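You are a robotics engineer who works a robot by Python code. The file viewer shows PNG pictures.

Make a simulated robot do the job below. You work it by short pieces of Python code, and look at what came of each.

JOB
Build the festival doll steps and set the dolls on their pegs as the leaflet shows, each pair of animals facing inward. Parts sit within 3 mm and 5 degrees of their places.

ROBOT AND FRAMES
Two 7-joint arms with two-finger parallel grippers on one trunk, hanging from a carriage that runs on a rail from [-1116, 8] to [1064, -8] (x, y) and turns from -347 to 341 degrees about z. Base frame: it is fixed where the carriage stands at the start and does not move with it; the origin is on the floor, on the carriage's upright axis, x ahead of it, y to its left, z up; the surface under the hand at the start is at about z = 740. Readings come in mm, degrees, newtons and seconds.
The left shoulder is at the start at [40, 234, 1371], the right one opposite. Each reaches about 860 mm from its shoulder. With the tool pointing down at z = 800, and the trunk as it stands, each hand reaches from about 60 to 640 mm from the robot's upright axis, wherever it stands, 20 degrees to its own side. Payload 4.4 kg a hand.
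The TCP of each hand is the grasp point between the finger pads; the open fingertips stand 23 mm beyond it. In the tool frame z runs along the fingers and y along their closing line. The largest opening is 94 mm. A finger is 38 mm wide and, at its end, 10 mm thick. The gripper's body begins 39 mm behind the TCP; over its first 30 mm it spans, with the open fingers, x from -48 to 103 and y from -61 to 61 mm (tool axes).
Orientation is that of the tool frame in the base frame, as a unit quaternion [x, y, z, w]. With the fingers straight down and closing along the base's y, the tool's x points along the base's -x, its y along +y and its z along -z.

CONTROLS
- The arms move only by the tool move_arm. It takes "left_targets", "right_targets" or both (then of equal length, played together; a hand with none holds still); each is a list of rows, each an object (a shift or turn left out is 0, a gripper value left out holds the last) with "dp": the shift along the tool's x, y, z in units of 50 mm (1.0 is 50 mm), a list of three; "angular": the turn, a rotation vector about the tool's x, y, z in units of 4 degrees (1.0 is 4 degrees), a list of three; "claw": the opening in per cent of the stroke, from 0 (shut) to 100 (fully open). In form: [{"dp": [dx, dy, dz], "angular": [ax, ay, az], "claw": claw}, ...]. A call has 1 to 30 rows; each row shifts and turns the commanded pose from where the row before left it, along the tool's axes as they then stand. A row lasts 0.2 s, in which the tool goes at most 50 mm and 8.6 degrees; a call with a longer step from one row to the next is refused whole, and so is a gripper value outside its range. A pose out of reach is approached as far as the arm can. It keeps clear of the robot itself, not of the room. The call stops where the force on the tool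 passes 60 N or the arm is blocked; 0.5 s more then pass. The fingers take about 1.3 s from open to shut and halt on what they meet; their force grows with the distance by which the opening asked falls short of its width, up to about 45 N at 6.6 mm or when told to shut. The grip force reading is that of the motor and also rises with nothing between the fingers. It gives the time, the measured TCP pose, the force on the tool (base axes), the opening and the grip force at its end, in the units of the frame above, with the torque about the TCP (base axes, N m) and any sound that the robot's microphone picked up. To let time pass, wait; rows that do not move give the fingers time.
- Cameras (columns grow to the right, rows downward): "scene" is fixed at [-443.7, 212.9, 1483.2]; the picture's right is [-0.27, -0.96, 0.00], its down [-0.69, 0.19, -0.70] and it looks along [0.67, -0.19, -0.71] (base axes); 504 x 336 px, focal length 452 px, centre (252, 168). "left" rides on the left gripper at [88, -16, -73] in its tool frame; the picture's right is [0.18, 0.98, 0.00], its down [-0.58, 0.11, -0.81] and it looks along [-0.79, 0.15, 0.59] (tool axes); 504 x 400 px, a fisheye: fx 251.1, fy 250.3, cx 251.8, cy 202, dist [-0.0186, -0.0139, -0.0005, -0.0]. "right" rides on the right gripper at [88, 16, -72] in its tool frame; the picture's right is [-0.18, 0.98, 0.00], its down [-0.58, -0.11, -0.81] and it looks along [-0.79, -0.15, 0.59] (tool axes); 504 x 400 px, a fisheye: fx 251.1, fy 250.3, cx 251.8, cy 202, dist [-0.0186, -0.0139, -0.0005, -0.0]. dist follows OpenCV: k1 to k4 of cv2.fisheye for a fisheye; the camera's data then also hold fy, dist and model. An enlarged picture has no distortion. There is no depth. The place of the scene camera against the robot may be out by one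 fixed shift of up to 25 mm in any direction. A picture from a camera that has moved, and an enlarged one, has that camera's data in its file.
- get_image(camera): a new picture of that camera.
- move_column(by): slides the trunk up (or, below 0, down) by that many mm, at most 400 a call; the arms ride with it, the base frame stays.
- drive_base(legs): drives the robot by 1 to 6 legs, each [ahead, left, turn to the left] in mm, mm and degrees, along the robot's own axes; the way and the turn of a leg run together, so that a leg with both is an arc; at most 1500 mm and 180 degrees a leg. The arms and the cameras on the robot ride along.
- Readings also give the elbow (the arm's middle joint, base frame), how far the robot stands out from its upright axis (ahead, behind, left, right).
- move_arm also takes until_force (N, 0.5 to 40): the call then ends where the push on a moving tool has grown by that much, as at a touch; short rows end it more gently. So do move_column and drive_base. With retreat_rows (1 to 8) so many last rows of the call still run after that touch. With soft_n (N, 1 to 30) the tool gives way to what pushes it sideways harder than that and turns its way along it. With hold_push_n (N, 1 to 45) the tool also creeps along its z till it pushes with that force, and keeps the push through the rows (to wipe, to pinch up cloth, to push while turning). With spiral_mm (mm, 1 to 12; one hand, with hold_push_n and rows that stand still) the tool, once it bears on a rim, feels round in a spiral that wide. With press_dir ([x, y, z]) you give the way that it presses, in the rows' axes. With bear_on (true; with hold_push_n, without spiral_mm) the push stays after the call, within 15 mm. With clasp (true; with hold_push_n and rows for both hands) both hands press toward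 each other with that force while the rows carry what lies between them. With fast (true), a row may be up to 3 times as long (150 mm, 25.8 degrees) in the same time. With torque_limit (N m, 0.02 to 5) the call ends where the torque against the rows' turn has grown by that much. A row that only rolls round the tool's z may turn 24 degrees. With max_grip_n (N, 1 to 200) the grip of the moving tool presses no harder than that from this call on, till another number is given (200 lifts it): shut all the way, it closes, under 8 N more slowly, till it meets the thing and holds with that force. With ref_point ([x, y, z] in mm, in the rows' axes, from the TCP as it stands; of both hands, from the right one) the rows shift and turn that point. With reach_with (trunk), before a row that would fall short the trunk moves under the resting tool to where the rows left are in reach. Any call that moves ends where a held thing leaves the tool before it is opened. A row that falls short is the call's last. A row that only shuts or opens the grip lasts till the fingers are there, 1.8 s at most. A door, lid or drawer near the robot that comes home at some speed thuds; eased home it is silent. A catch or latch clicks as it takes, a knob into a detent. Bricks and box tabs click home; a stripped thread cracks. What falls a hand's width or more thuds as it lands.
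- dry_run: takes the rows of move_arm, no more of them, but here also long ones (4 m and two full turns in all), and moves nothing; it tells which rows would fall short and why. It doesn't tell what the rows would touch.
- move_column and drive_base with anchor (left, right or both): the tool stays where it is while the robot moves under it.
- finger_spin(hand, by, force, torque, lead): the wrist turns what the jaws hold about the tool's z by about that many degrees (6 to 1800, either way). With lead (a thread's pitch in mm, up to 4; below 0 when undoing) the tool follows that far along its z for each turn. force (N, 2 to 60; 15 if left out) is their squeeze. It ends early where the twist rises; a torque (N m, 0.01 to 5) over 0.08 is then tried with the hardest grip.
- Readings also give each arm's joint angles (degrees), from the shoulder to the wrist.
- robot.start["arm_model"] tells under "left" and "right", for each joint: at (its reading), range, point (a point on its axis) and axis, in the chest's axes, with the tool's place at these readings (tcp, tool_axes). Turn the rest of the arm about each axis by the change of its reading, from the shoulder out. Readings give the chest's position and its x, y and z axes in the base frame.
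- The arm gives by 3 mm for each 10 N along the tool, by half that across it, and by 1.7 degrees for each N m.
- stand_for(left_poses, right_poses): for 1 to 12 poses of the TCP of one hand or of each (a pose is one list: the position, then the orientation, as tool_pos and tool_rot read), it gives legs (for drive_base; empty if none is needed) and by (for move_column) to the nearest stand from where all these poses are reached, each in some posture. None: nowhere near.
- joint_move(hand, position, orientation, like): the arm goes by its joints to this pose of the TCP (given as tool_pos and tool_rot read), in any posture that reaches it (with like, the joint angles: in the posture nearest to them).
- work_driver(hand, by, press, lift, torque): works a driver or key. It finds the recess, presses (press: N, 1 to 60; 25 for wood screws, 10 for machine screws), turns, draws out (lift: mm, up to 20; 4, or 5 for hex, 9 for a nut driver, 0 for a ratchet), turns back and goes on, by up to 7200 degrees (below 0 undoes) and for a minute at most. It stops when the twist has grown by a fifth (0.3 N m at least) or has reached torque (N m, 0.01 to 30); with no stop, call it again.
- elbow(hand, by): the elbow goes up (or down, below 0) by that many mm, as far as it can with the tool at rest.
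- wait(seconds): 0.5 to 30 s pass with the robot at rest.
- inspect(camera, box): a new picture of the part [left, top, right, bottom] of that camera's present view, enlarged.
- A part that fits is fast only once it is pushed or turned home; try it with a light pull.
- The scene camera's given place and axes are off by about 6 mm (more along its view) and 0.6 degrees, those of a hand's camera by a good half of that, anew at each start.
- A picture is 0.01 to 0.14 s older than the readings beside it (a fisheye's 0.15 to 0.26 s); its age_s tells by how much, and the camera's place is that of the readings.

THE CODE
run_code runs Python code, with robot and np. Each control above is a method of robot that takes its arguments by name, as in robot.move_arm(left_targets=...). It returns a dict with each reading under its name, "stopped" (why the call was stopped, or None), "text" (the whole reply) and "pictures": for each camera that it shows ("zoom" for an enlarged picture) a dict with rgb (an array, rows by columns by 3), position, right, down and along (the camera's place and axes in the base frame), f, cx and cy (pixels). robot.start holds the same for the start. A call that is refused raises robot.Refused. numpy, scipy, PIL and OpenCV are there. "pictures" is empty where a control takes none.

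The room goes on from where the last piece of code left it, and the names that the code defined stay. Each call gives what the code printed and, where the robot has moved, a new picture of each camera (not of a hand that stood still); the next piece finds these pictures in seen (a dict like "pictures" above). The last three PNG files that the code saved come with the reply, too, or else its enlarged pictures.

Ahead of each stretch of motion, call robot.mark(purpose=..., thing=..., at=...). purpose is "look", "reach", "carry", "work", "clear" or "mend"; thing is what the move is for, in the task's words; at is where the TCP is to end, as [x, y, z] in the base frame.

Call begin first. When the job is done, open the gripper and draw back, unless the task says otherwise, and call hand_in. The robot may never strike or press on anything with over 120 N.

Request:
begin()

```text
The code runs in /workdir/runs/start0.
clock: 0.0
left_tool_pos: [469.2, 185.3, 984.2]
left_tool_rot: [0.0, 1.0, 0.0, 0.0]
left_wrist_force: [0.0, -0.4, 0.5]
left_ft_torque: [-0.03, 0.0, 0.0]
left_finger_gap: 93.9
left_finger_force: 0.1
left_joint angles: [20.4, 15.7, -24.1, 102.7, 24.1, -114.0, 29.0]
left_elbow: [195.0, 323.1, 1041.5]
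right_tool_pos: [460.4, -235.4, 1077.4]
right_tool_rot: [0.0, 1.0, 0.0, 0.0]
right_wrist_force: [-0.2, 0.4, 0.0]
right_ft_torque: [0.02, 0.02, -0.01]
right_finger_gap: 93.9
right_finger_force: 0.1
right_joint angles: [38.3, 40.6, -43.4, 112.9, 57.3, -108.9, 50.8]
right_elbow: [244.3, -461.1, 1150.2]
trunk travel left (down, up): [-508.0, 262.0]
robot x, y, heading: [-1.6, 4.4, -0.0]
stands out: [523.0, 94.0, 396.0, 544.0]
chest position: [0.1, 0.9, 1370.1]
chest axes: [[1.0, 0.0, 0.0], [0.0, 1.0, 0.0], [0.0, 0.0, 1.0]]
at 0 s; pictures: scene, right, left
```

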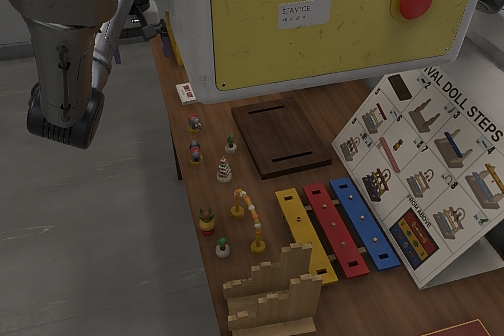

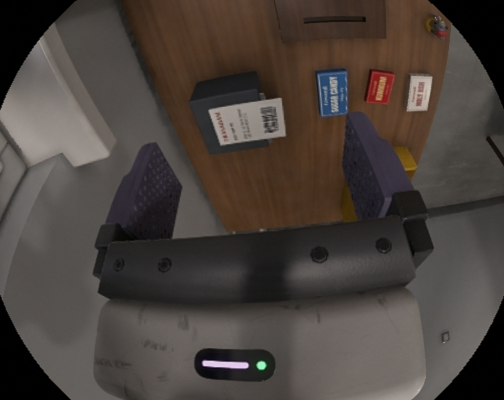

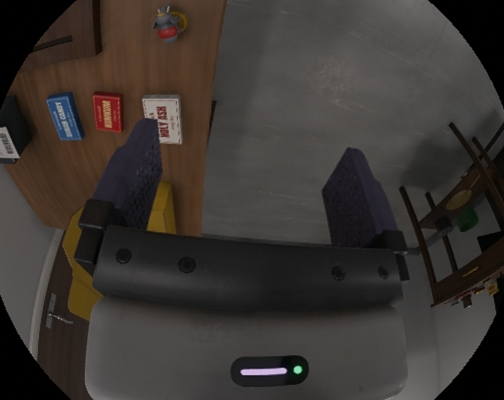

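```python
print(robot.start.keys())
for k,v in robot.start['pictures'].items():
    print(k,{a:b for a,b in v.items() if a!='rgb'})
print(robot.start['arm_model'])
from PIL import Image
def save(p,name): Image.fromarray(p['rgb'].astype('uint8')).save(name)
r=robot.inspect(camera='scene',box=[325,55,504,295]); p=r['pictures']['zoom']; print(p['rgb'].shape,{a:b for a,b in p.items() if a!='rgb'}); save(p,'a.png')
r=robot.inspect(camera='scene',box=[170,95,340,265]); p=r['pictures']['zoom']; save(p,'b.png')
r=robot.inspect(camera='scene',box=[200,165,420,336]); p=r['pictures']['zoom']; save(p,'c.png')
print(r['text'])
```

```text
dict_keys(['stopped', 'text', 'clock', 'left_tool_pos', 'left_tool_rot', 'left_wrist_force', 'left_ft_torque', 'left_finger_gap', 'left_finger_force', 'left_joint angles', 'left_elbow', 'right_tool_pos', 'right_tool_rot', 'right_wrist_force', 'right_ft_torque', 'right_finger_gap', 'right_finger_force', 'right_joint angles', 'right_elbow', 'trunk travel left (down, up)', 'robot x, y, heading', 'stands out', 'chest position', 'chest axes', 'pictures', 'arm_model'])
scene {'position': array([-443.7,  212.9, 1483.2]), 'right': array([-0.2686, -0.9632,  0.    ]), 'down': array([-0.6875,  0.1917, -0.7004]), 'along': array([ 0.6747, -0.1882, -0.7137]), 'f': 451.5, 'cx': 252.0, 'cy': 168.0, 'age_s': 0.039}
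right {'position': array([ 373.9, -218.8, 1150.1]), 'right': array([ 1.839e-01,  9.830e-01, -3.000e-04]), 'down': array([ 0.5809, -0.1084,  0.8066]), 'along': array([ 0.7929, -0.1484, -0.591 ]), 'f': 251.1, 'cx': 251.8, 'cy': 202.0, 'fy': 250.3, 'dist': array([-0.0186, -0.0139, -0.0005, -0.    ]), 'model': 'fisheye', 'age_s': 0.197}
left {'position': array([ 381.8,  168.5, 1057.2]), 'right': array([-1.840e-01,  9.829e-01, -3.000e-04]), 'down': array([0.5823, 0.1093, 0.8056]), 'along': array([ 0.792 ,  0.1481, -0.5924]), 'f': 251.1, 'cx': 251.8, 'cy': 202.0, 'fy': 250.3, 'dist': array([-0.0186, -0.0139, -0.0005, -0.    ]), 'model': 'fisheye', 'age_s': 0.17}
{'left': {'at': [20.36, 15.71, -24.07, 102.69, 24.14, -114.02, 28.97], 'range': [[-66.0, 170.0], [-23.0, 147.0], [-147.0, 147.0], [2.0, 144.0], [-164.0, 164.0], [-115.0, 115.0], [-172.0, 172.0]], 'point': [[40.0, 161.4, 0.0], [40.0, 234.3, 0.0], [77.6, 264.8, -101.4], [193.4, 323.5, -331.3], [293.0, 283.0, -314.9], [469.8, 185.0, -224.8], [469.8, 185.0, -279.8]], 'axis': [[0.0, -1.0, 0.0], [0.9376, 0.0, 0.3478], [-0.3348, -0.2708, 0.9025], [-0.2963, -0.879, -0.3737], [-0.799, 0.4425, -0.4071], [-0.4844, -0.8749, -0.0001], [-0.0001, -0.0001, 1.0]], 'slides': [False, False, False, False, False, False, False], 'tcp': [469.8, 185.0, -386.8], 'tool_axes': [[-1.0, 0.0001, -0.0001], [0.0001, 1.0, 0.0001], [0.0001, 0.0001, -1.0]]}, 'right': {'at': [38.27, 40.64, -43.36, 112.94, 57.33, -108.88, 50.81], 'range': [[-66.0, 170.0], [-23.0, 147.0], [-147.0, 147.0], [2.0, 144.0], [-164.0, 164.0], [-115.0, 115.0], [-172.0, 172.0]], 'point': [[40.0, -161.4, 0.0], [40.0, -234.4, 0.0], [92.8, -307.5, -66.9], [242.5, -461.9, -220.0], [328.6, -397.9, -202.2], [460.9, -235.5, -130.6], [460.9, -235.6, -185.6]], 'axis': [[0.0, -1.0, 0.0], [-0.7851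, 0.0, -0.6194], [0.47, -0.6512, -0.5958], [0.2458, -0.5517, 0.797], [0.5975, 0.7337, 0.3236], [0.7752, -0.6317, 0.0009], [0.0007, -0.0006, -1.0]], 'slides': [False, False, False, False, False, False, False], 'tcp': [461.0, -235.6, -292.6], 'tool_axes': [[-1.0, -0.0002, -0.0007], [-0.0002, 1.0, -0.0006], [0.0007, -0.0006, -1.0]]}}
(336, 504, 3) {'position': array([-443.7,  212.9, 1483.2]), 'right': array([-0.2686, -0.9632,  0.    ]), 'down': array([-0.6875,  0.1917, -0.7004]), 'along': array([ 0.6747, -0.1882, -0.7137]), 'f': 632.1, 'cx': 151.2, 'cy': 158.2, 'age_s': 0.039}
1.96 times; it has an f, cx and cy of its own
at 0 s; pictures: a.png, b.png, c.png
```

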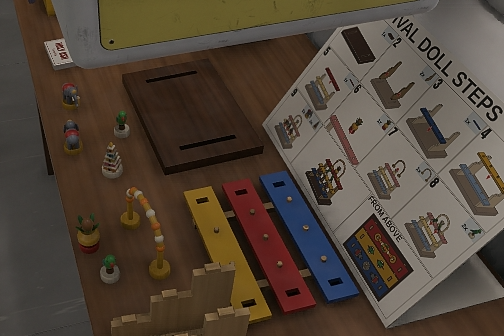

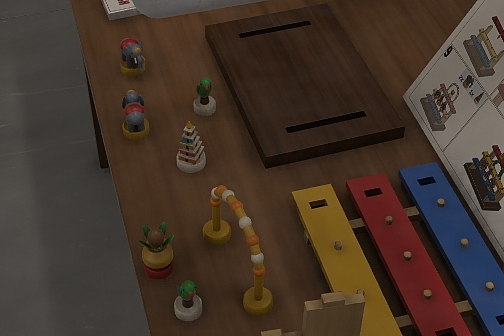

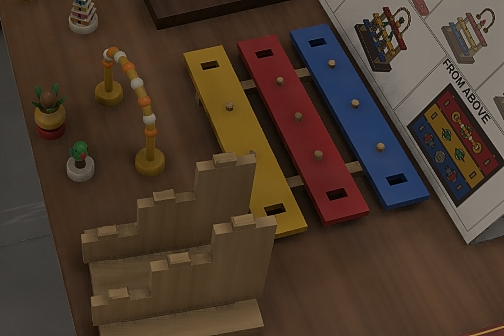

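```python
import cv2
S0=robot.start['pictures']['scene']
def mosaic(x0,y0,x1,y1,k=6):
    W,H=int((x1-x0)*k),int((y1-y0)*k)
    acc=np.zeros((H,W,3));cnt=np.zeros((H,W,1))
    bw,bh=504/k,336/k
    xs=list(np.arange(x0,x1-bw,bw-4))+[x1-bw]; ys=list(np.arange(y0,y1-bh,bh-4))+[y1-bh]
    for y in ys:
        for x in xs:
            p=robot.inspect(camera='scene',box=[float(x),float(y),float(x+bw),float(y+bh)])['pictures']['zoom']
            # mosaic pixel (u,v) centre-> scene coordinate x0+(u+.5)/k
            s=p['f']/(S0['f']*k)
            M=np.array([[s,0,p['cx']+s*((x0-S0['cx'])*k+0.5)-0.5],[0,s,p['cy']+s*((y0-S0['cy'])*k+0.5)-0.5]])
            im=cv2.warpAffine(p['rgb'].astype('float32'),M,(W,H),flags=cv2.INTER_LINEAR|cv2.WARP_INVERSE_MAP)
            m=cv2.warpAffine(np.ones((336,504),'float32'),M,(W,H),flags=cv2.INTER_LINEAR|cv2.WARP_INVERSE_MAP)
            ok=(m>0.999)[...,None]
            acc+=im*ok;cnt+=ok
    rgb=(acc/np.maximum(cnt,1)).clip(0,255).astype('uint8')
    q=dict(S0); q['rgb']=rgb;q['f']=S0['f']*k;q['cx']=(S0['cx']-x0)*k;q['cy']=(S0['cy']-y0)*k
    return q
r=robot.inspect(camera='scene',box=[300,100,384,156]);print({a:b for a,b in r['pictures']['zoom'].items() if a!='rgb'},r['text'])
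M0=mosaic(160,50,504,336)
print(M0['rgb'].shape)
save(M0,'m0.png')
```

```text
{'position': array([-443.7,  212.9, 1483.2]), 'right': array([-0.2686, -0.9632,  0.    ]), 'down': array([-0.6875,  0.1917, -0.7004]), 'along': array([ 0.6747, -0.1882, -0.7137]), 'f': 2708.8, 'cx': -288.0, 'cy': 408.0, 'age_s': 0.039} 6.00 times; it has an f, cx and cy of its own
(1716, 2064, 3)
at 0 s; pictures: none, as the robot has not moved
```

View /workdir/runs/start0/m0.png

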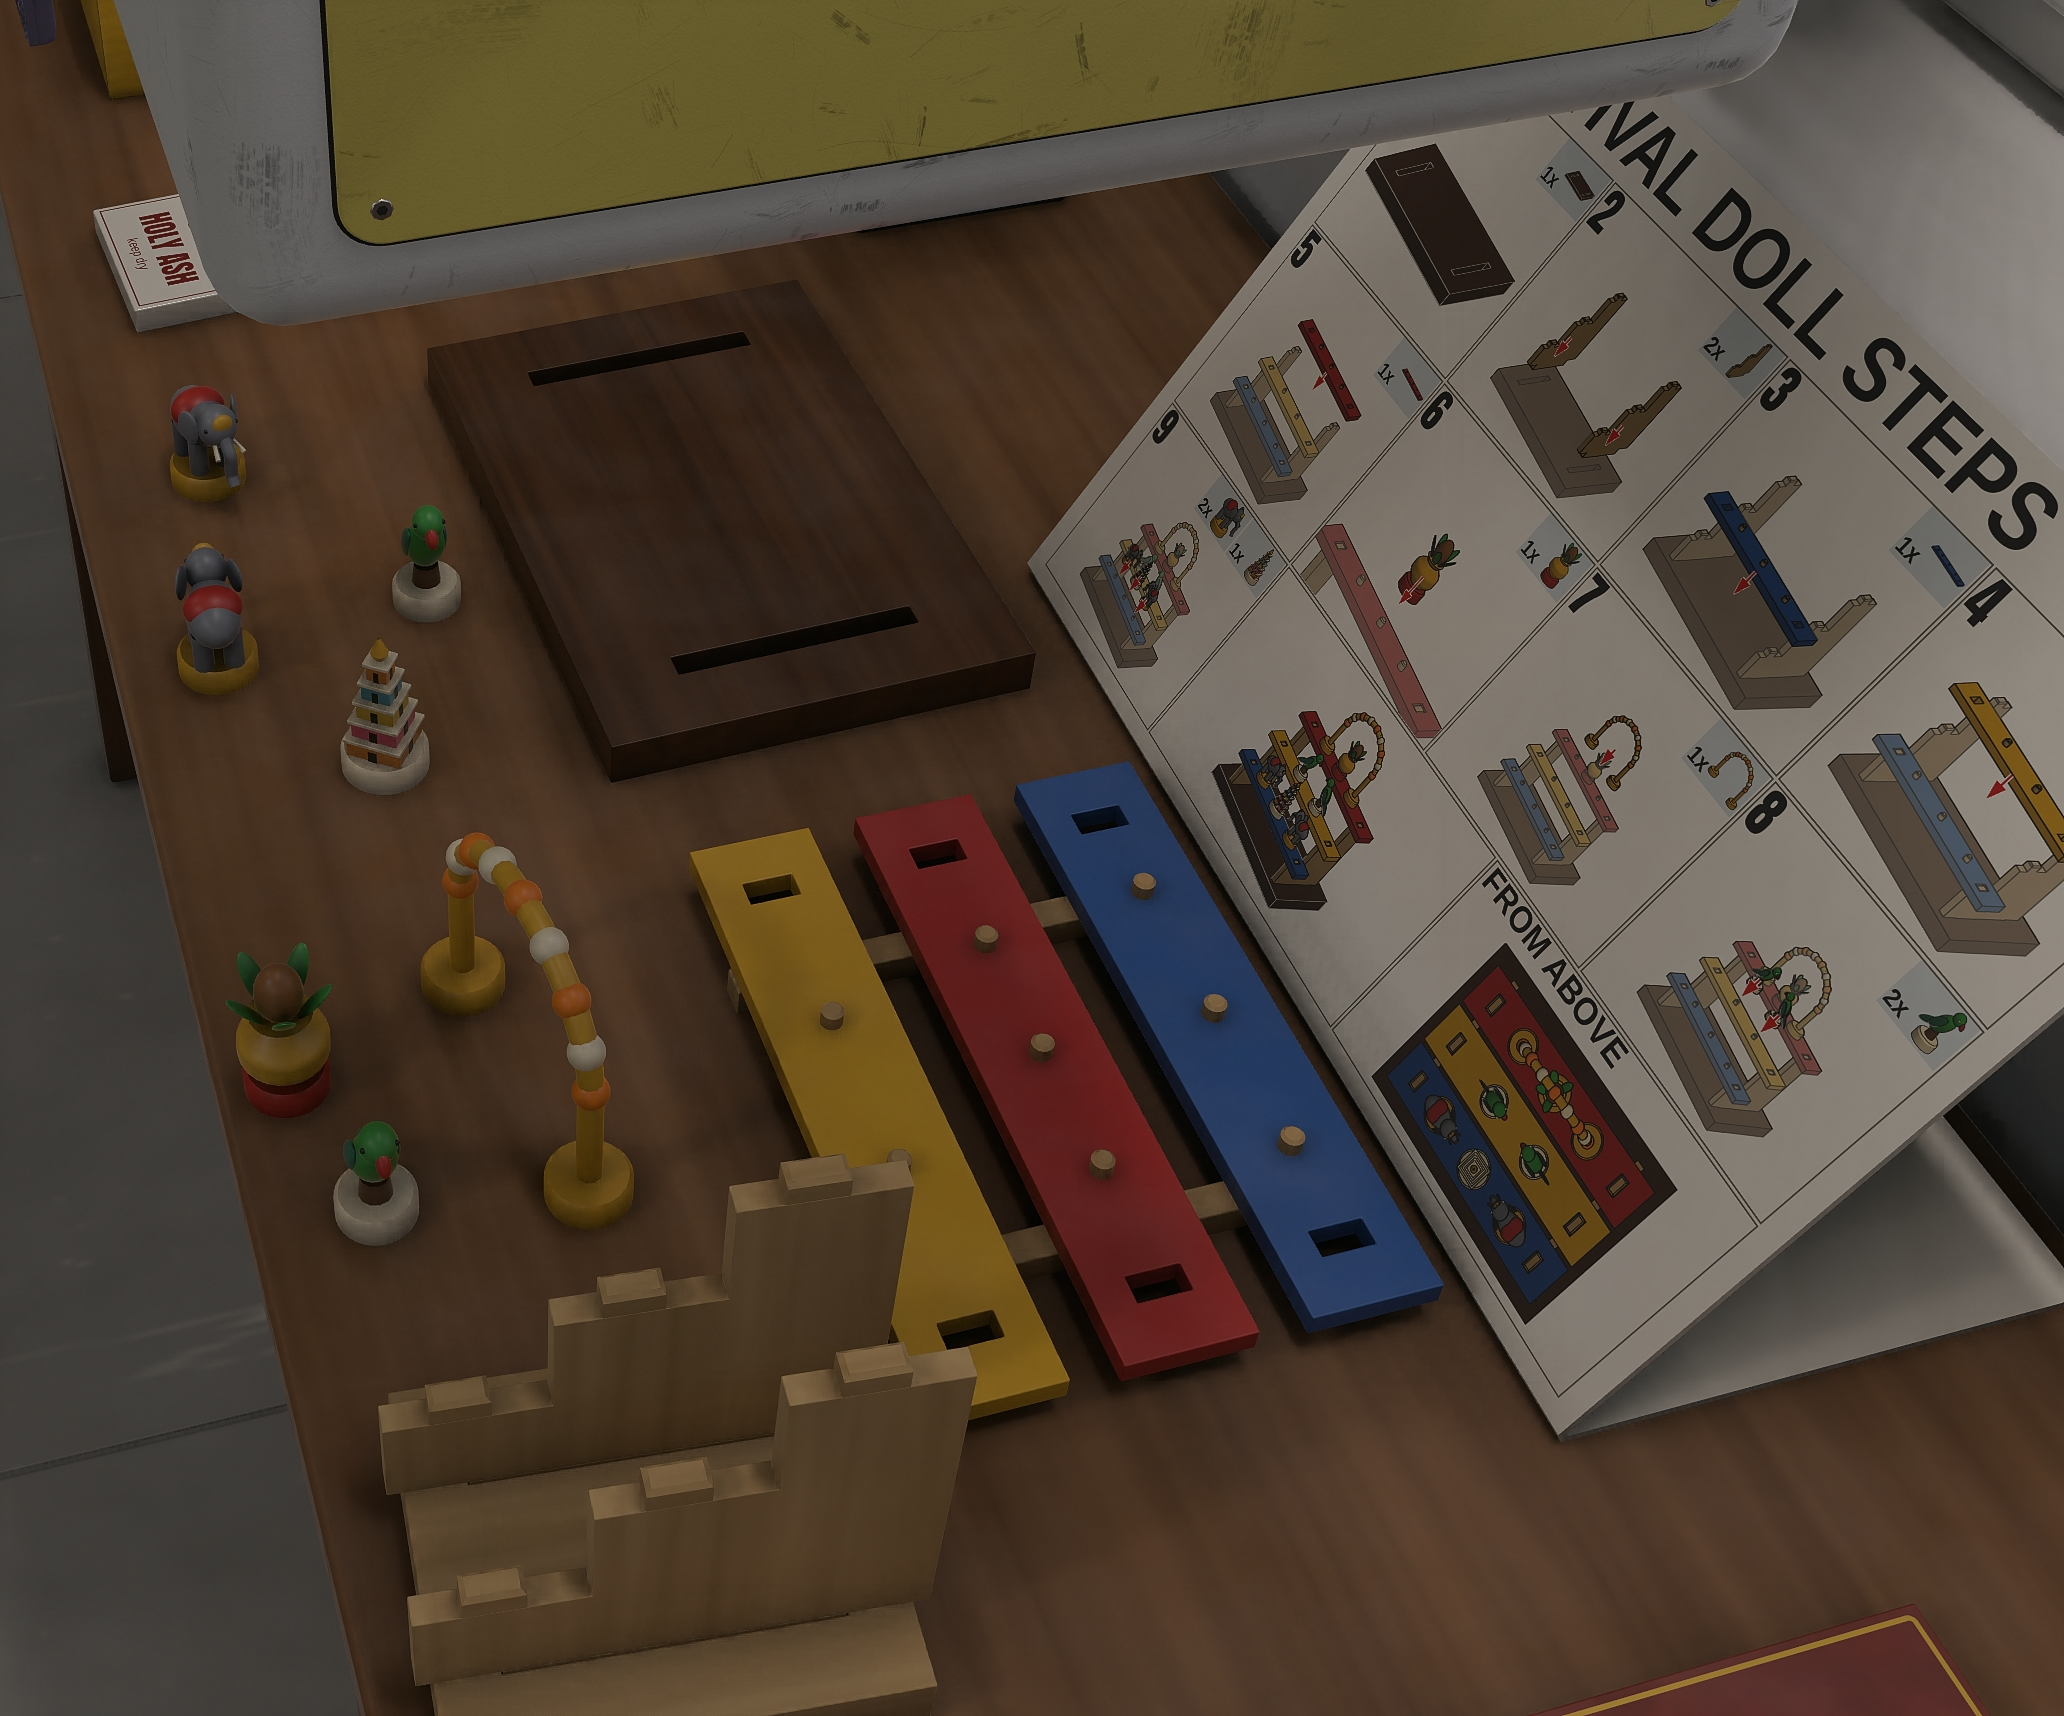

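```python
def ray(p,u,v):
    x=(u-p['cx'])/p['f'];y=(v-p['cy'])/p.get('fy',p['f'])
    if p.get('model')=='fisheye':
        q=cv2.fisheye.undistortPoints(np.array([[[x,y]]],float),np.eye(3),np.array(p['dist'],float))[0,0];x,y=q
    d=x*np.array(p['right'])+y*np.array(p['down'])+np.array(p['along']);return d/np.linalg.norm(d)
def onz(p,u,v,z):
    d=ray(p,u,v);o=np.array(p['position']);return o+d*(z-o[2])/d[2]
def proj(p,P):
    P=np.atleast_2d(np.array(P,float))-np.array(p['position'])
    X=P@np.array(p['right']);Y=P@np.array(p['down']);Z=P@np.array(p['along'])
    if p.get('model')=='fisheye':
        r=np.hypot(X,Y)+1e-9;t=np.arctan2(r,Z);k=p['dist'];td=t*(1+k[0]*t**2+k[1]*t**4+k[2]*t**6+k[3]*t**8)
        return np.c_[p['cx']+p['f']*td*X/r,p['cy']+p['fy']*td*Y/r]
    return np.c_[p['cx']+p['f']*X/Z,p['cy']+p.get('fy',p['f'])*Y/Z]
np.set_printoptions(precision=1,suppress=True,linewidth=160)
src=np.float32([[1312,222],[1980,1030],[1558,1396],[1046,570]]) 
src=np.float32([[1176,402],[1758,1223],[1558,1396],[1046,570]])
src=np.float32([[1316,220],[1984,1030],[1558,1396],[1046,570]])
dst=np.float32([[50,600],[1850,600],[1850,1400],[50,1400]])
Hh=cv2.getPerspectiveTransform(src,dst)
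L=cv2.warpPerspective(M0['rgb'],Hh,(1900,1450),flags=cv2.INTER_CUBIC)
L=(np.clip(L/150.,0,1)**0.8*255).astype('uint8')
Image.fromarray(L).save('leaf.png')
for n,(u,v,z) in dict(b1=(612,781,740),b2=(1030,688,740),b3=(429,382,740),el1=(208,480,740),el2=(218,670,740),p1=(427,600,740),tower=(386,770,740),pot=(288,1085,740),p2=(377,1213,740),a1=(463,985,740),a2=(589,1195,740),l1=(1562,1438,740),l2=(1029,567,740),edge=(340,1650,740),edge2=(30,300,740)).items():
    print(n,onz(M0,u,v,z))
```

```text
b1 [216.    5.6 740. ]
b2 [ 219.6 -164.3  740. ]
b3 [465.1  15.1 740. ]
el1 [426.5 119.8 740. ]
el2 [313.8 136.7 740. ]
p1 [330.6  48.8 740. ]
tower [244.2  85.8 740. ]
pot [110.8 150.9 740. ]
p2 [ 52.7 133.5 740. ]
a1 [136.6  83.3 740. ]
a2 [ 40.9  65.2 740. ]
l1 [-123.1 -195.3  740. ]
l2 [ 284.1 -190.7  740. ]
edge [-89.2 177.1 740. ]
edge2 [570.5 174.4 740. ]
at 0 s; pictures: leaf.png
```

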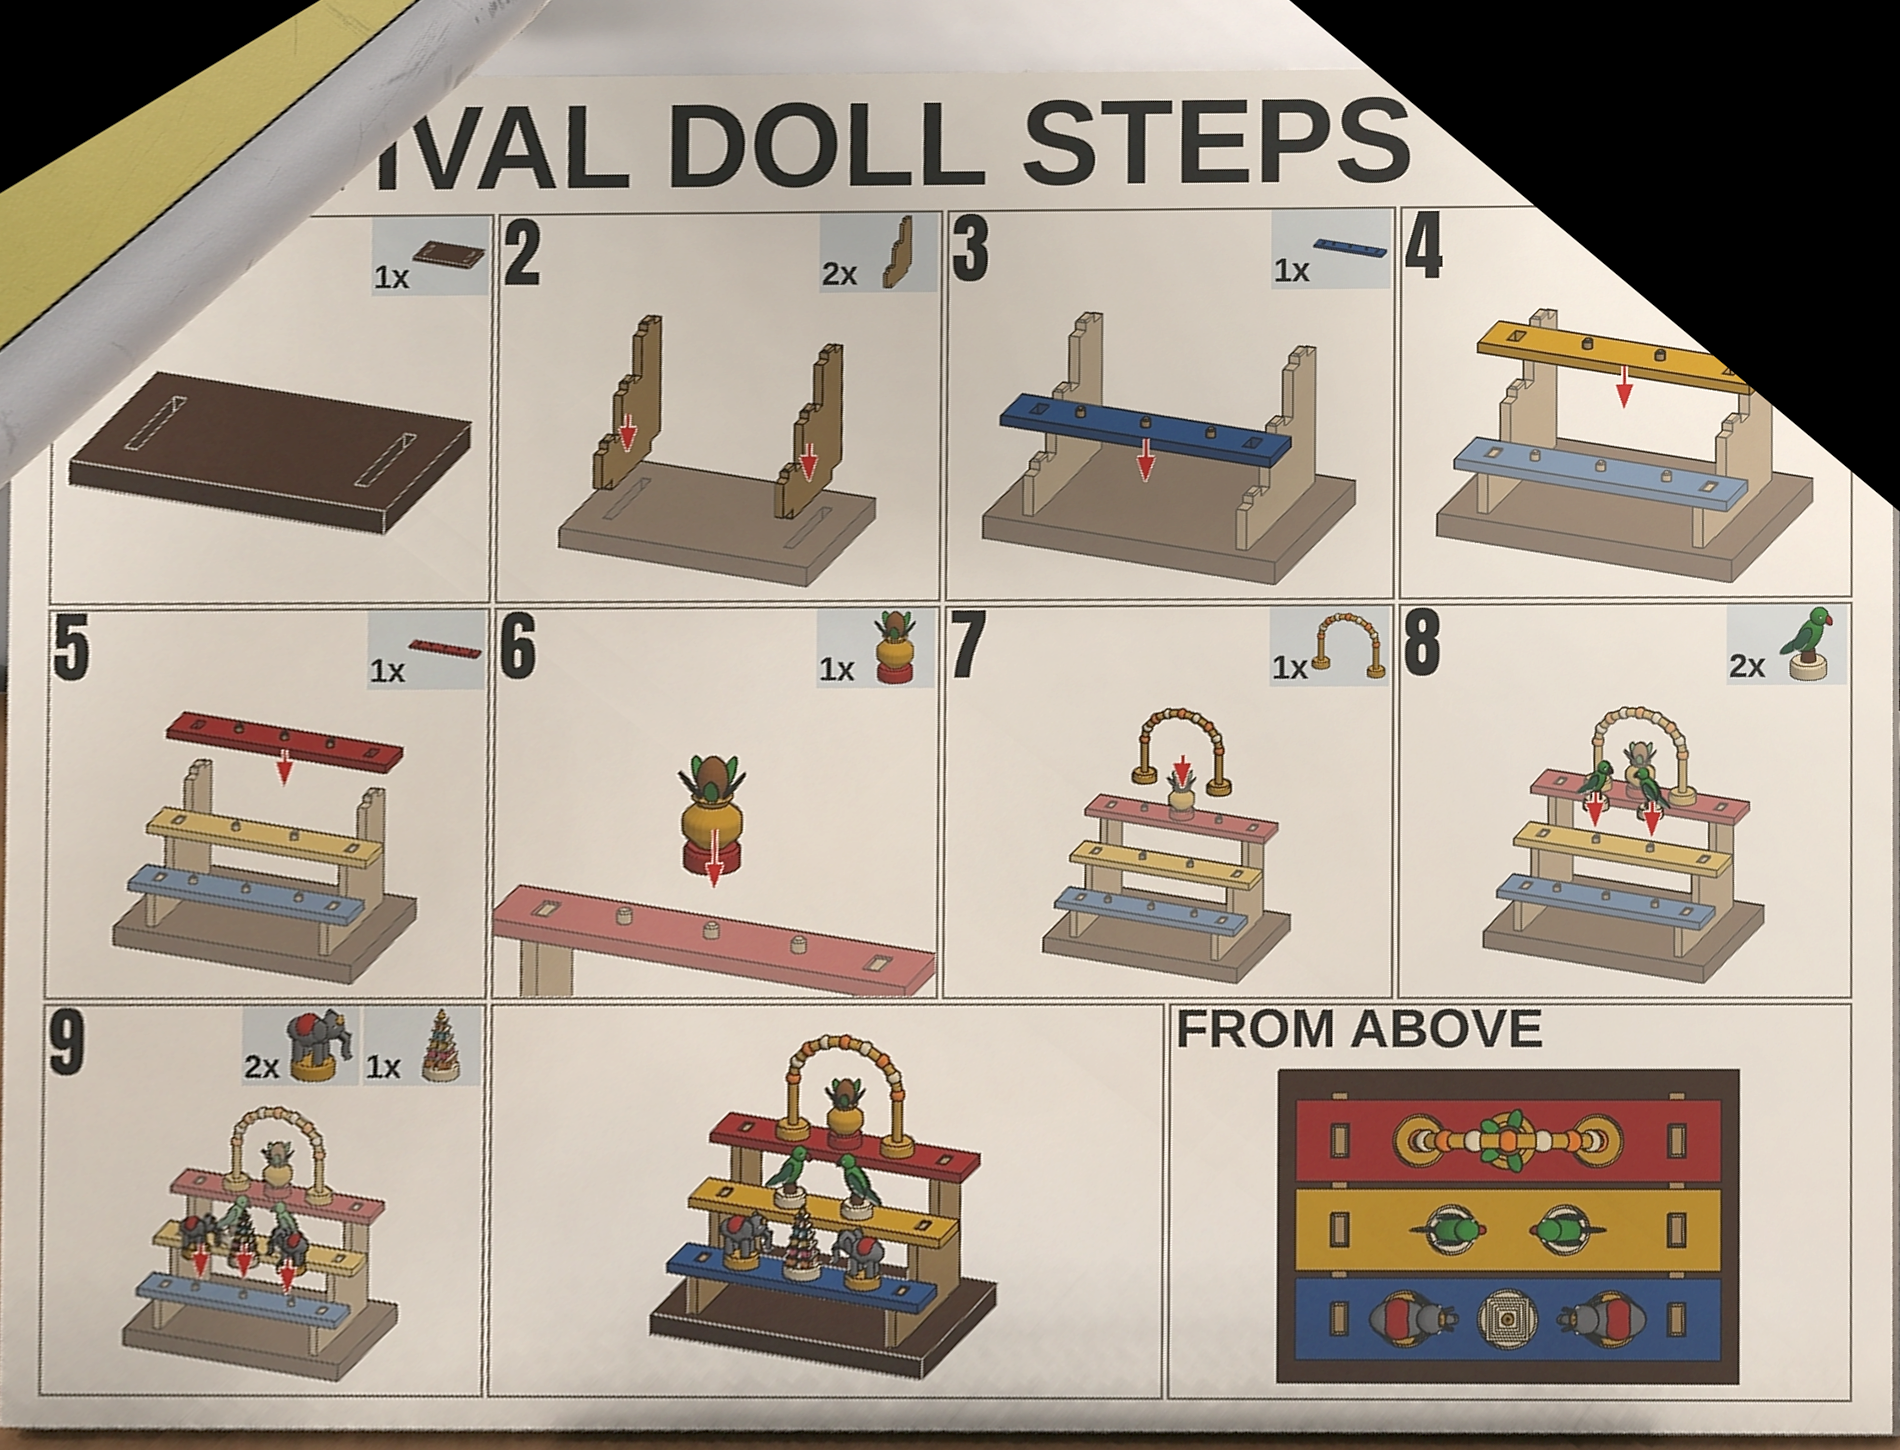

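View /workdir/runs/start0/leaf.png

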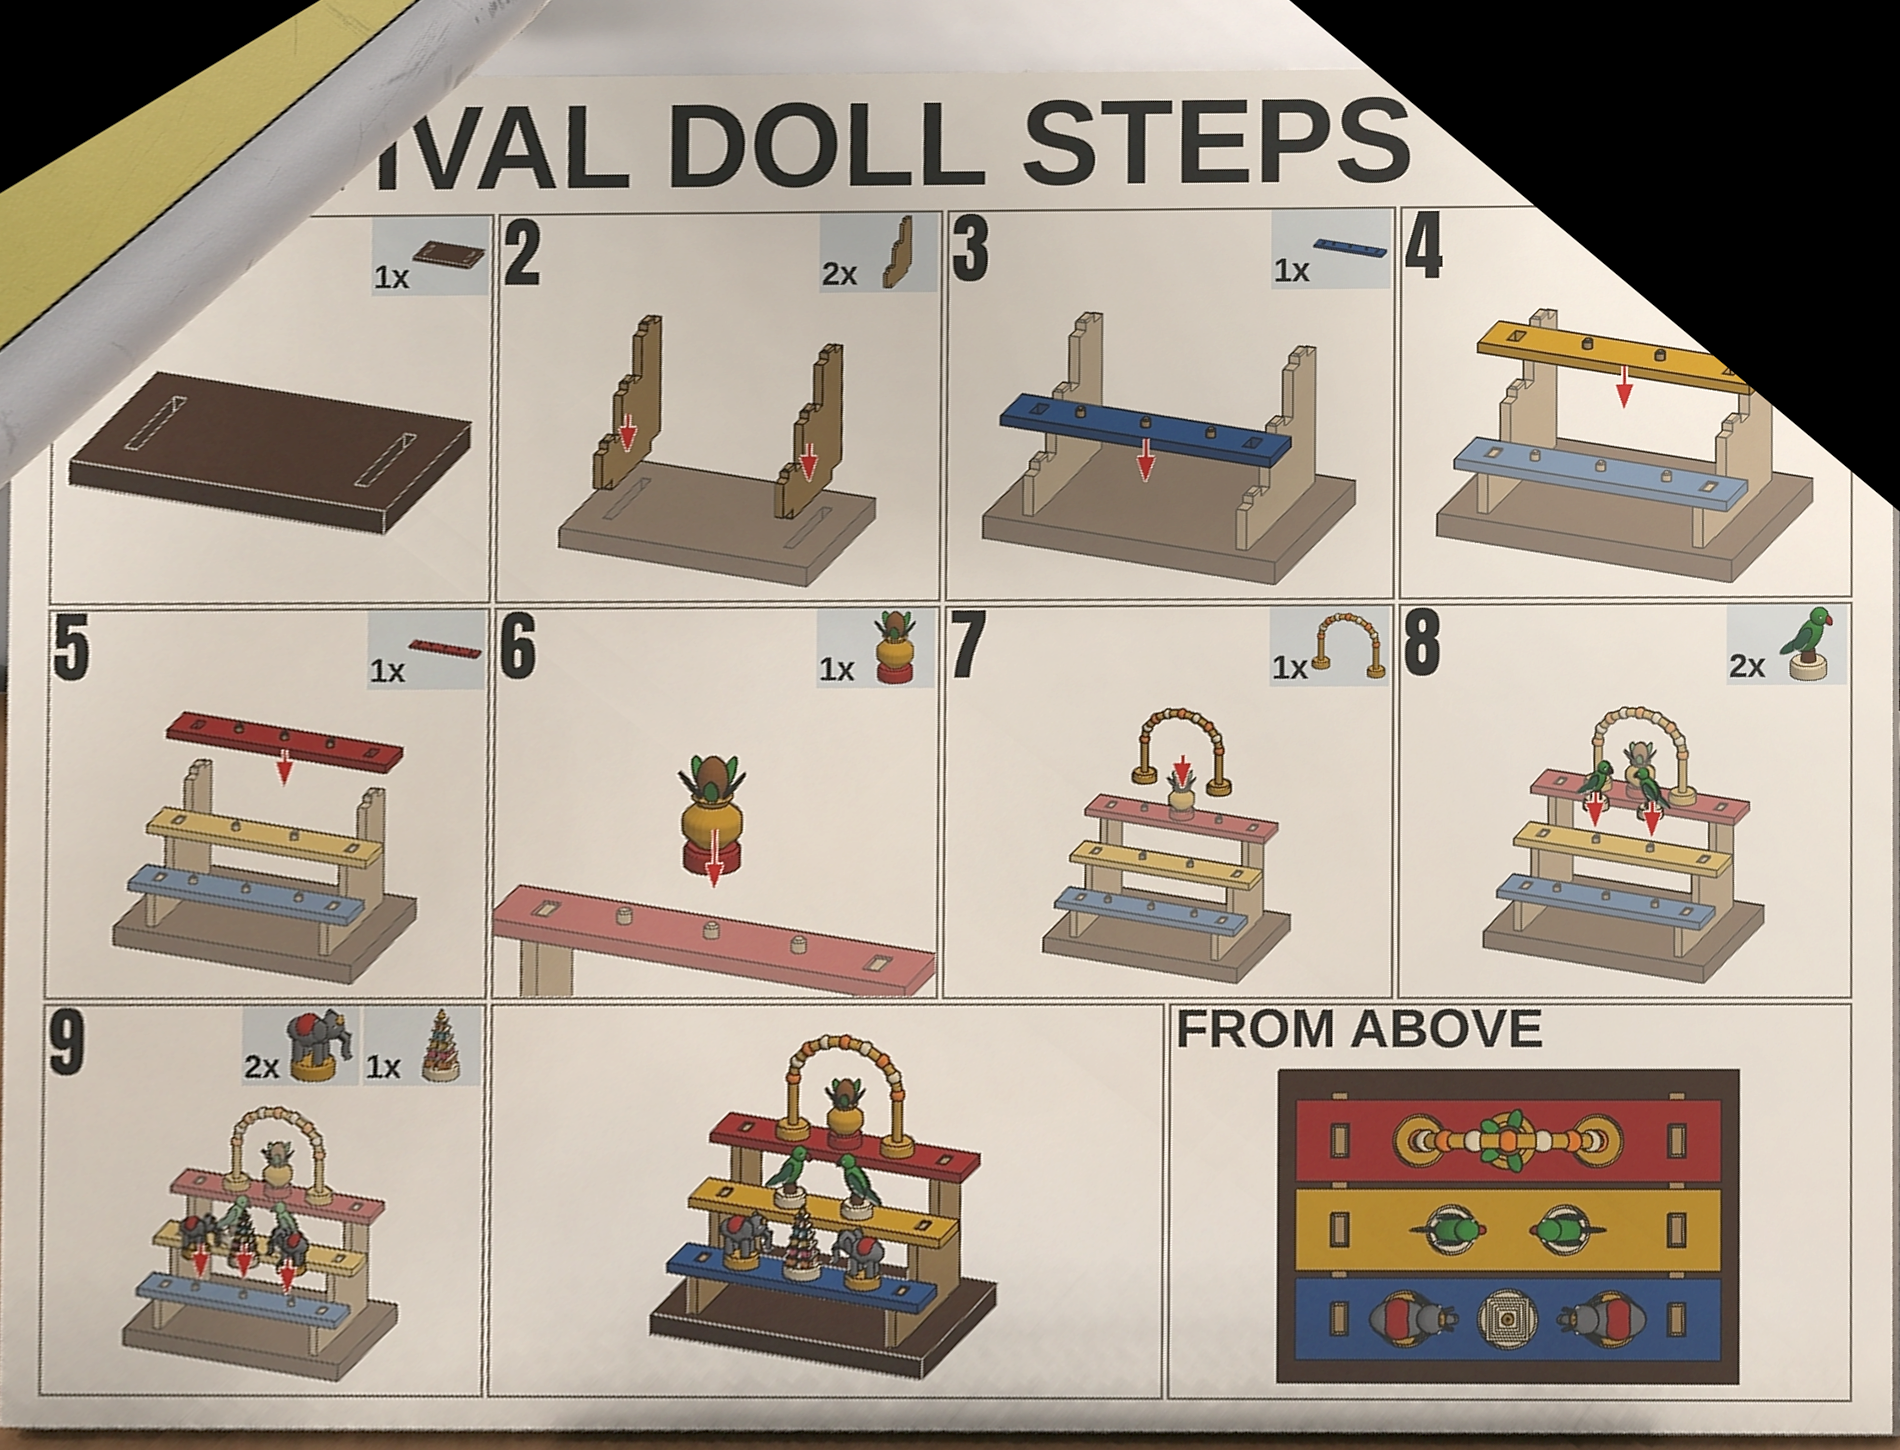

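```python
def bright(a,g=0.7,top=200): return (np.clip(a/top,0,1)**g*255).astype('uint8')
def saveb(p,name,**k): Image.fromarray(bright(p['rgb'],**k)).save(name)
G0=mosaic(90,0,200,80); saveb(G0,'a.png')
r=robot.inspect(camera='right',box=[270,0,400,90]);p=r['pictures']['zoom'];print(p['rgb'].shape,{a:b for a,b in p.items() if a!='rgb'},r['text']);saveb(p,'b.png')
r=robot.inspect(camera='left',box=[128,0,212,66]);p=r['pictures']['zoom'];print(p['rgb'].shape,{a:b for a,b in p.items() if a!='rgb'},r['text']);saveb(p,'c.png')
def height(p,top,P):
    # height of a point seen at pixel top, standing over P
    d=ray(p,*top);o=np.array(p['position']);t=((P-o)[:2]@d[:2])/(d[:2]@d[:2]);return o+t*d
print('base top',height(M0,(610,746),onz(M0,612,781,740)),height(M0,(1035,653),onz(M0,1030,688,740)))
for n,b,t in [('tower',(386,770),(379,640)),('p1',(427,600),(428,510)),('p2',(377,1213),(377,1127)),('pot',(288,1085),(279,968))]:
    print(n,height(M0,t,onz(M0,*b,740)))
```

```text
(504, 504, 3) {'position': array([ 373.9, -218.8, 1150.1]), 'right': array([ 0.2,  1. , -0. ]), 'down': array([ 0.6, -0.1,  0.8]), 'along': array([ 0.8, -0.1, -0.6]), 'f': 546.2, 'cx': -43.0, 'cy': 757.6, 'age_s': 0.197} 2.18 times; it has an f, cx and cy of its own
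(504, 504, 3) {'position': array([ 381.8,  168.5, 1057.2]), 'right': array([-0.2,  1. , -0. ]), 'down': array([0.6, 0.1, 0.8]), 'along': array([ 0.8,  0.1, -0.6]), 'f': 781.5, 'cx': 622.8, 'cy': 984.8, 'age_s': 0.17} 3.11 times; it has an f, cx and cy of its own
base top [216.3   6.6 758.9] [ 219.9 -163.9  758.8]
tower [244.1  85.3 808. ]
p1 [330.2  46.9 787.7]
p2 [ 52.3 131.3 787. ]
pot [110.6 149.5 802.3]
at 0 s; pictures: a.png, b.png, c.png
```

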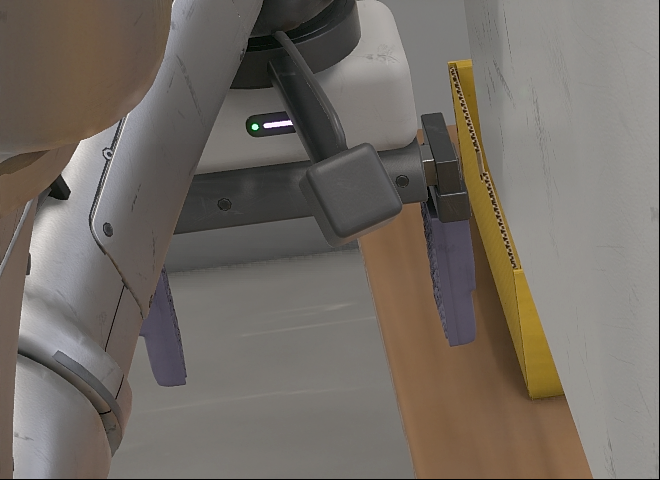

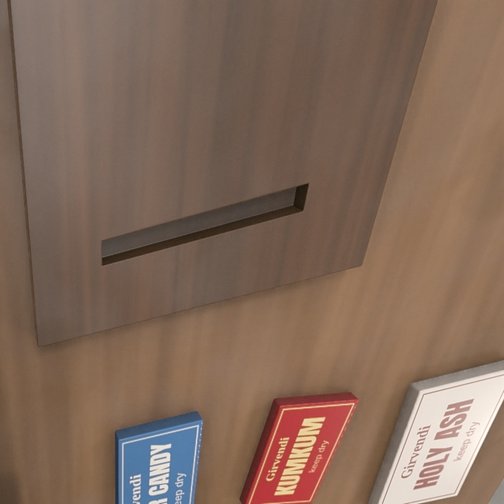

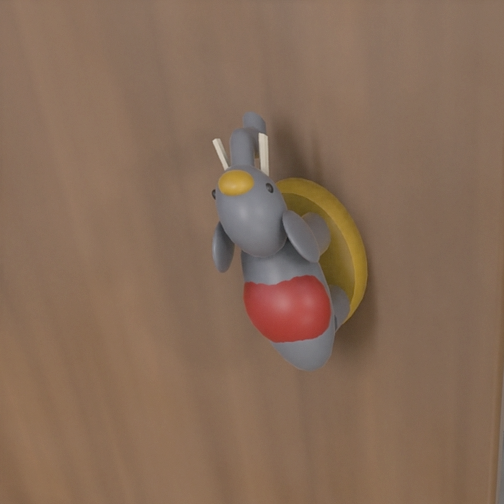

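```python
from scipy.spatial.transform import Rotation as Rot, Slerp
from scipy.optimize import least_squares
last=robot.start
VIEWS={}
def view(cam,target,span=None,W=900,H=700,f=None,up=(0,0,1),name=None):
    r=robot.get_image(camera=cam);P=r['pictures'][cam]
    o=np.array(P['position']);a=np.array(target,float)-o;dist=np.linalg.norm(a);a/=dist
    if f is None: f=W*dist/span
    rt=np.cross(a,up);rt/=np.linalg.norm(rt);dn=np.cross(a,rt)
    q=dict(position=o,right=rt,down=dn,along=a,f=f,cx=W/2,cy=H/2,cam=cam,R0=np.c_[P['right'],P['down'],P['along']])
    uu,vv=np.meshgrid(np.arange(W)+.5,np.arange(H)+.5)
    D=((uu-W/2)/f)[...,None]*rt+((vv-H/2)/f)[...,None]*dn+a
    X=(o+100*D).reshape(-1,3)
    px=proj(P,X);h,w=P['rgb'].shape[:2]
    ins=(px[:,0]>0)&(px[:,0]<w)&(px[:,1]>0)&(px[:,1]<h)
    out=cv2.remap(P['rgb'].astype('float32'),(px[:,0]-.5).reshape(H,W).astype('float32'),(px[:,1]-.5).reshape(H,W).astype('float32'),cv2.INTER_LINEAR)
    k=np.clip(f/P['f'],1.5,6)
    bw,bh=(504/k,336/k) if cam=='scene' else (504/k/1.5,504/k/1.5)
    acc=np.zeros((H,W,3));cnt=np.zeros((H,W,1));n=0
    if ins.any():
      x0,y0=px[ins].min(0);x1,y1=px[ins].max(0)
      for y in np.arange(y0-1,y1,bh-3):
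        for x in np.arange(x0-1,x1,bw-3):
            xx=min(max(x,0),w-bw);yy=min(max(y,0),h-bh)
            sel=ins&(px[:,0]>xx)&(px[:,0]<xx+bw)&(px[:,1]>yy)&(px[:,1]<yy+bh)
            if not (sel&(cnt.ravel()==0)).any(): continue
            try: z=robot.inspect(camera=cam,box=[float(xx),float(yy),float(xx+bw),float(yy+bh)])['pictures']['zoom']
            except robot.Refused as e: continue
            zp=proj(z,X).reshape(H,W,2).astype('float32');zh,zw=z['rgb'].shape[:2];n+=1
            ok=((zp[...,0]>1)&(zp[...,0]<zw-1)&(zp[...,1]>1)&(zp[...,1]<zh-1))[...,None]
            acc+=cv2.remap(z['rgb'].astype('float32'),zp[...,0]-.5,zp[...,1]-.5,cv2.INTER_CUBIC)*ok;cnt+=ok
    out=np.where(cnt>0,acc/np.maximum(cnt,1),out)
    q['rgb']=out.clip(0,255).astype('uint8')
    for hnd in('left','right'):
        q[hnd+'_pose']=(np.array(last[hnd+'_tool_pos']),np.array(last[hnd+'_tool_rot']))
    if name: VIEWS[name]=q
    return q
import time;t=time.time()
print(robot.get_image(camera='left').keys())
saveb(view('right',[470,-20,750],span=400,up=(1,0,0),W=1100,H=600,name='r0'),'a.png',g=.8,top=230)
saveb(view('left',[470,30,750],span=330,up=(1,0,0),W=1100,H=600,name='l0'),'b.png',g=.8,top=230)
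print(time.time()-t)
```

```text
dict_keys(['stopped', 'text', 'taken', 'pictures'])
18.982770204544067
at 0 s; pictures: a.png, b.png
```

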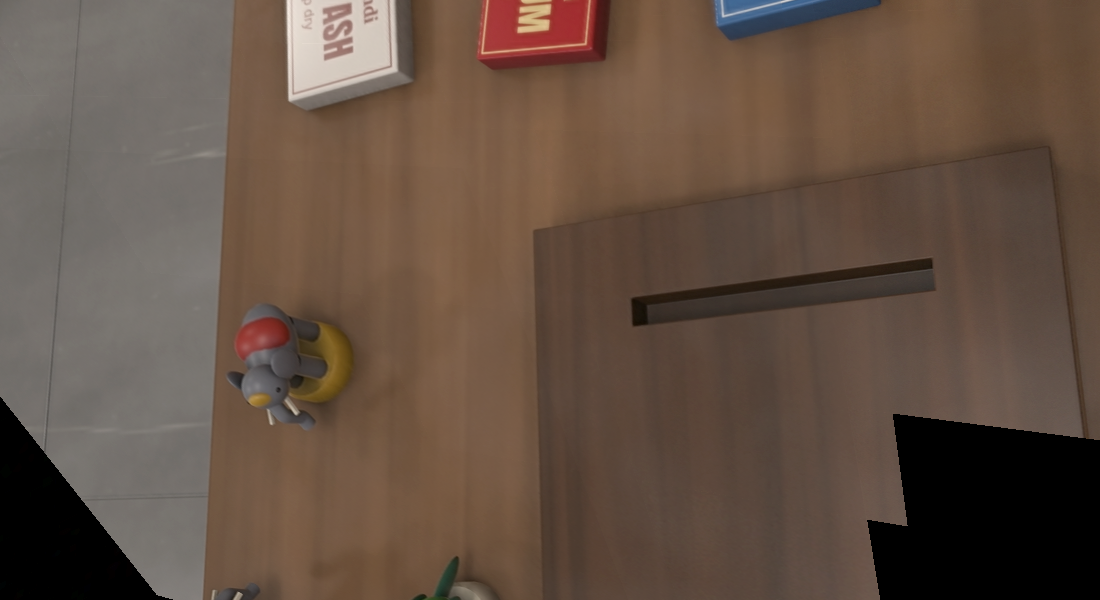

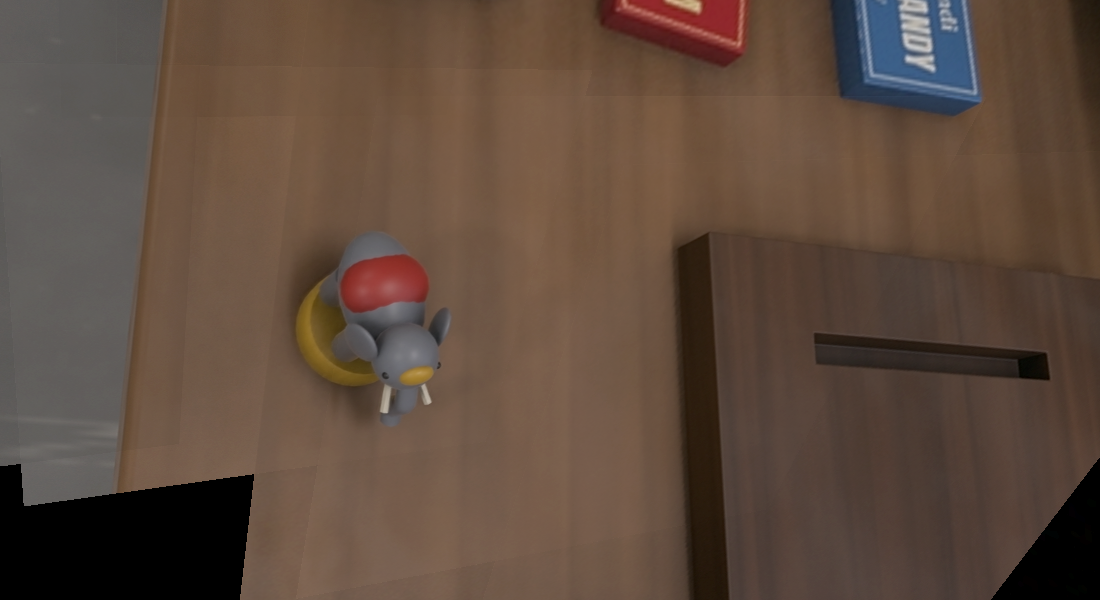

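```python
def tri(obs):
    A=np.zeros((3,3));b=np.zeros(3)
    for p,(u,v) in obs:
        d=ray(p,u,v);Mx=np.eye(3)-np.outer(d,d);A+=Mx;b+=Mx@p['position']
    X=np.linalg.solve(A,b)
    return X,[round(float(np.linalg.norm(np.cross(ray(p,*uv),X-p['position']))),2) for p,uv in obs]
r0,l0=VIEWS['r0'],VIEWS['l0']
for a,b,c in [((534,230),(709,232),(428,349)),((631,297),(815,333),(528,373)),((633,327),(816,364),(533,386)),((933,258),(1047,353),(744,331)),((935,290),(1050,381),(750,344))]:
    X,e=tri([(r0,a),(l0,b)]);print(X,e,onz(M0,*c,X[2]))
print(onz(r0,1049,147,758),onz(M0,798,280,758))
def crop(p,box,k=1,grid=None):
    x0,y0,x1,y1=box;im=cv2.resize(bright(p['rgb'][y0:y1,x0:x1]),None,fx=k,fy=k,interpolation=cv2.INTER_CUBIC);q=dict(p);q['rgb']=im;q['f']=p['f']*k;q['cx']=(p['cx']-x0)*k;q['cy']=(p['cy']-y0)*k;return q
C1=crop(M0,(360,1130,1000,1716),2);save(C1,'a.png')
# fingertips of left hand in scene
print(proj(G0,[[469.2,185.3+47,961.2],[469.2,185.3-47,961.2],[381.8,168.5,1057.2]]))
```

```text
[494.  -19.3 761.7] [0.47, 0.47] [460.5  15.9 761.7]
[465.3 -57.1 762.6] [0.2, 0.2] [432.  -20.8 762.6]
[455.2 -57.3 761.8] [0.39, 0.39] [424.  -20.8 761.8]
[ 467.7 -157.5  762.5] [0.08, 0.08] [ 435.  -118.3  762.5]
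[ 457.6 -157.4  762.5] [0.07, 0.07] [ 425.7 -117.9  762.5]
[ 499.4 -192.9  758. ] [ 469. -155.  758.]
[[246.1 297.5]
 [503.6 261.4]
 [414.3 142.7]]
at 0 s; pictures: a.png
```

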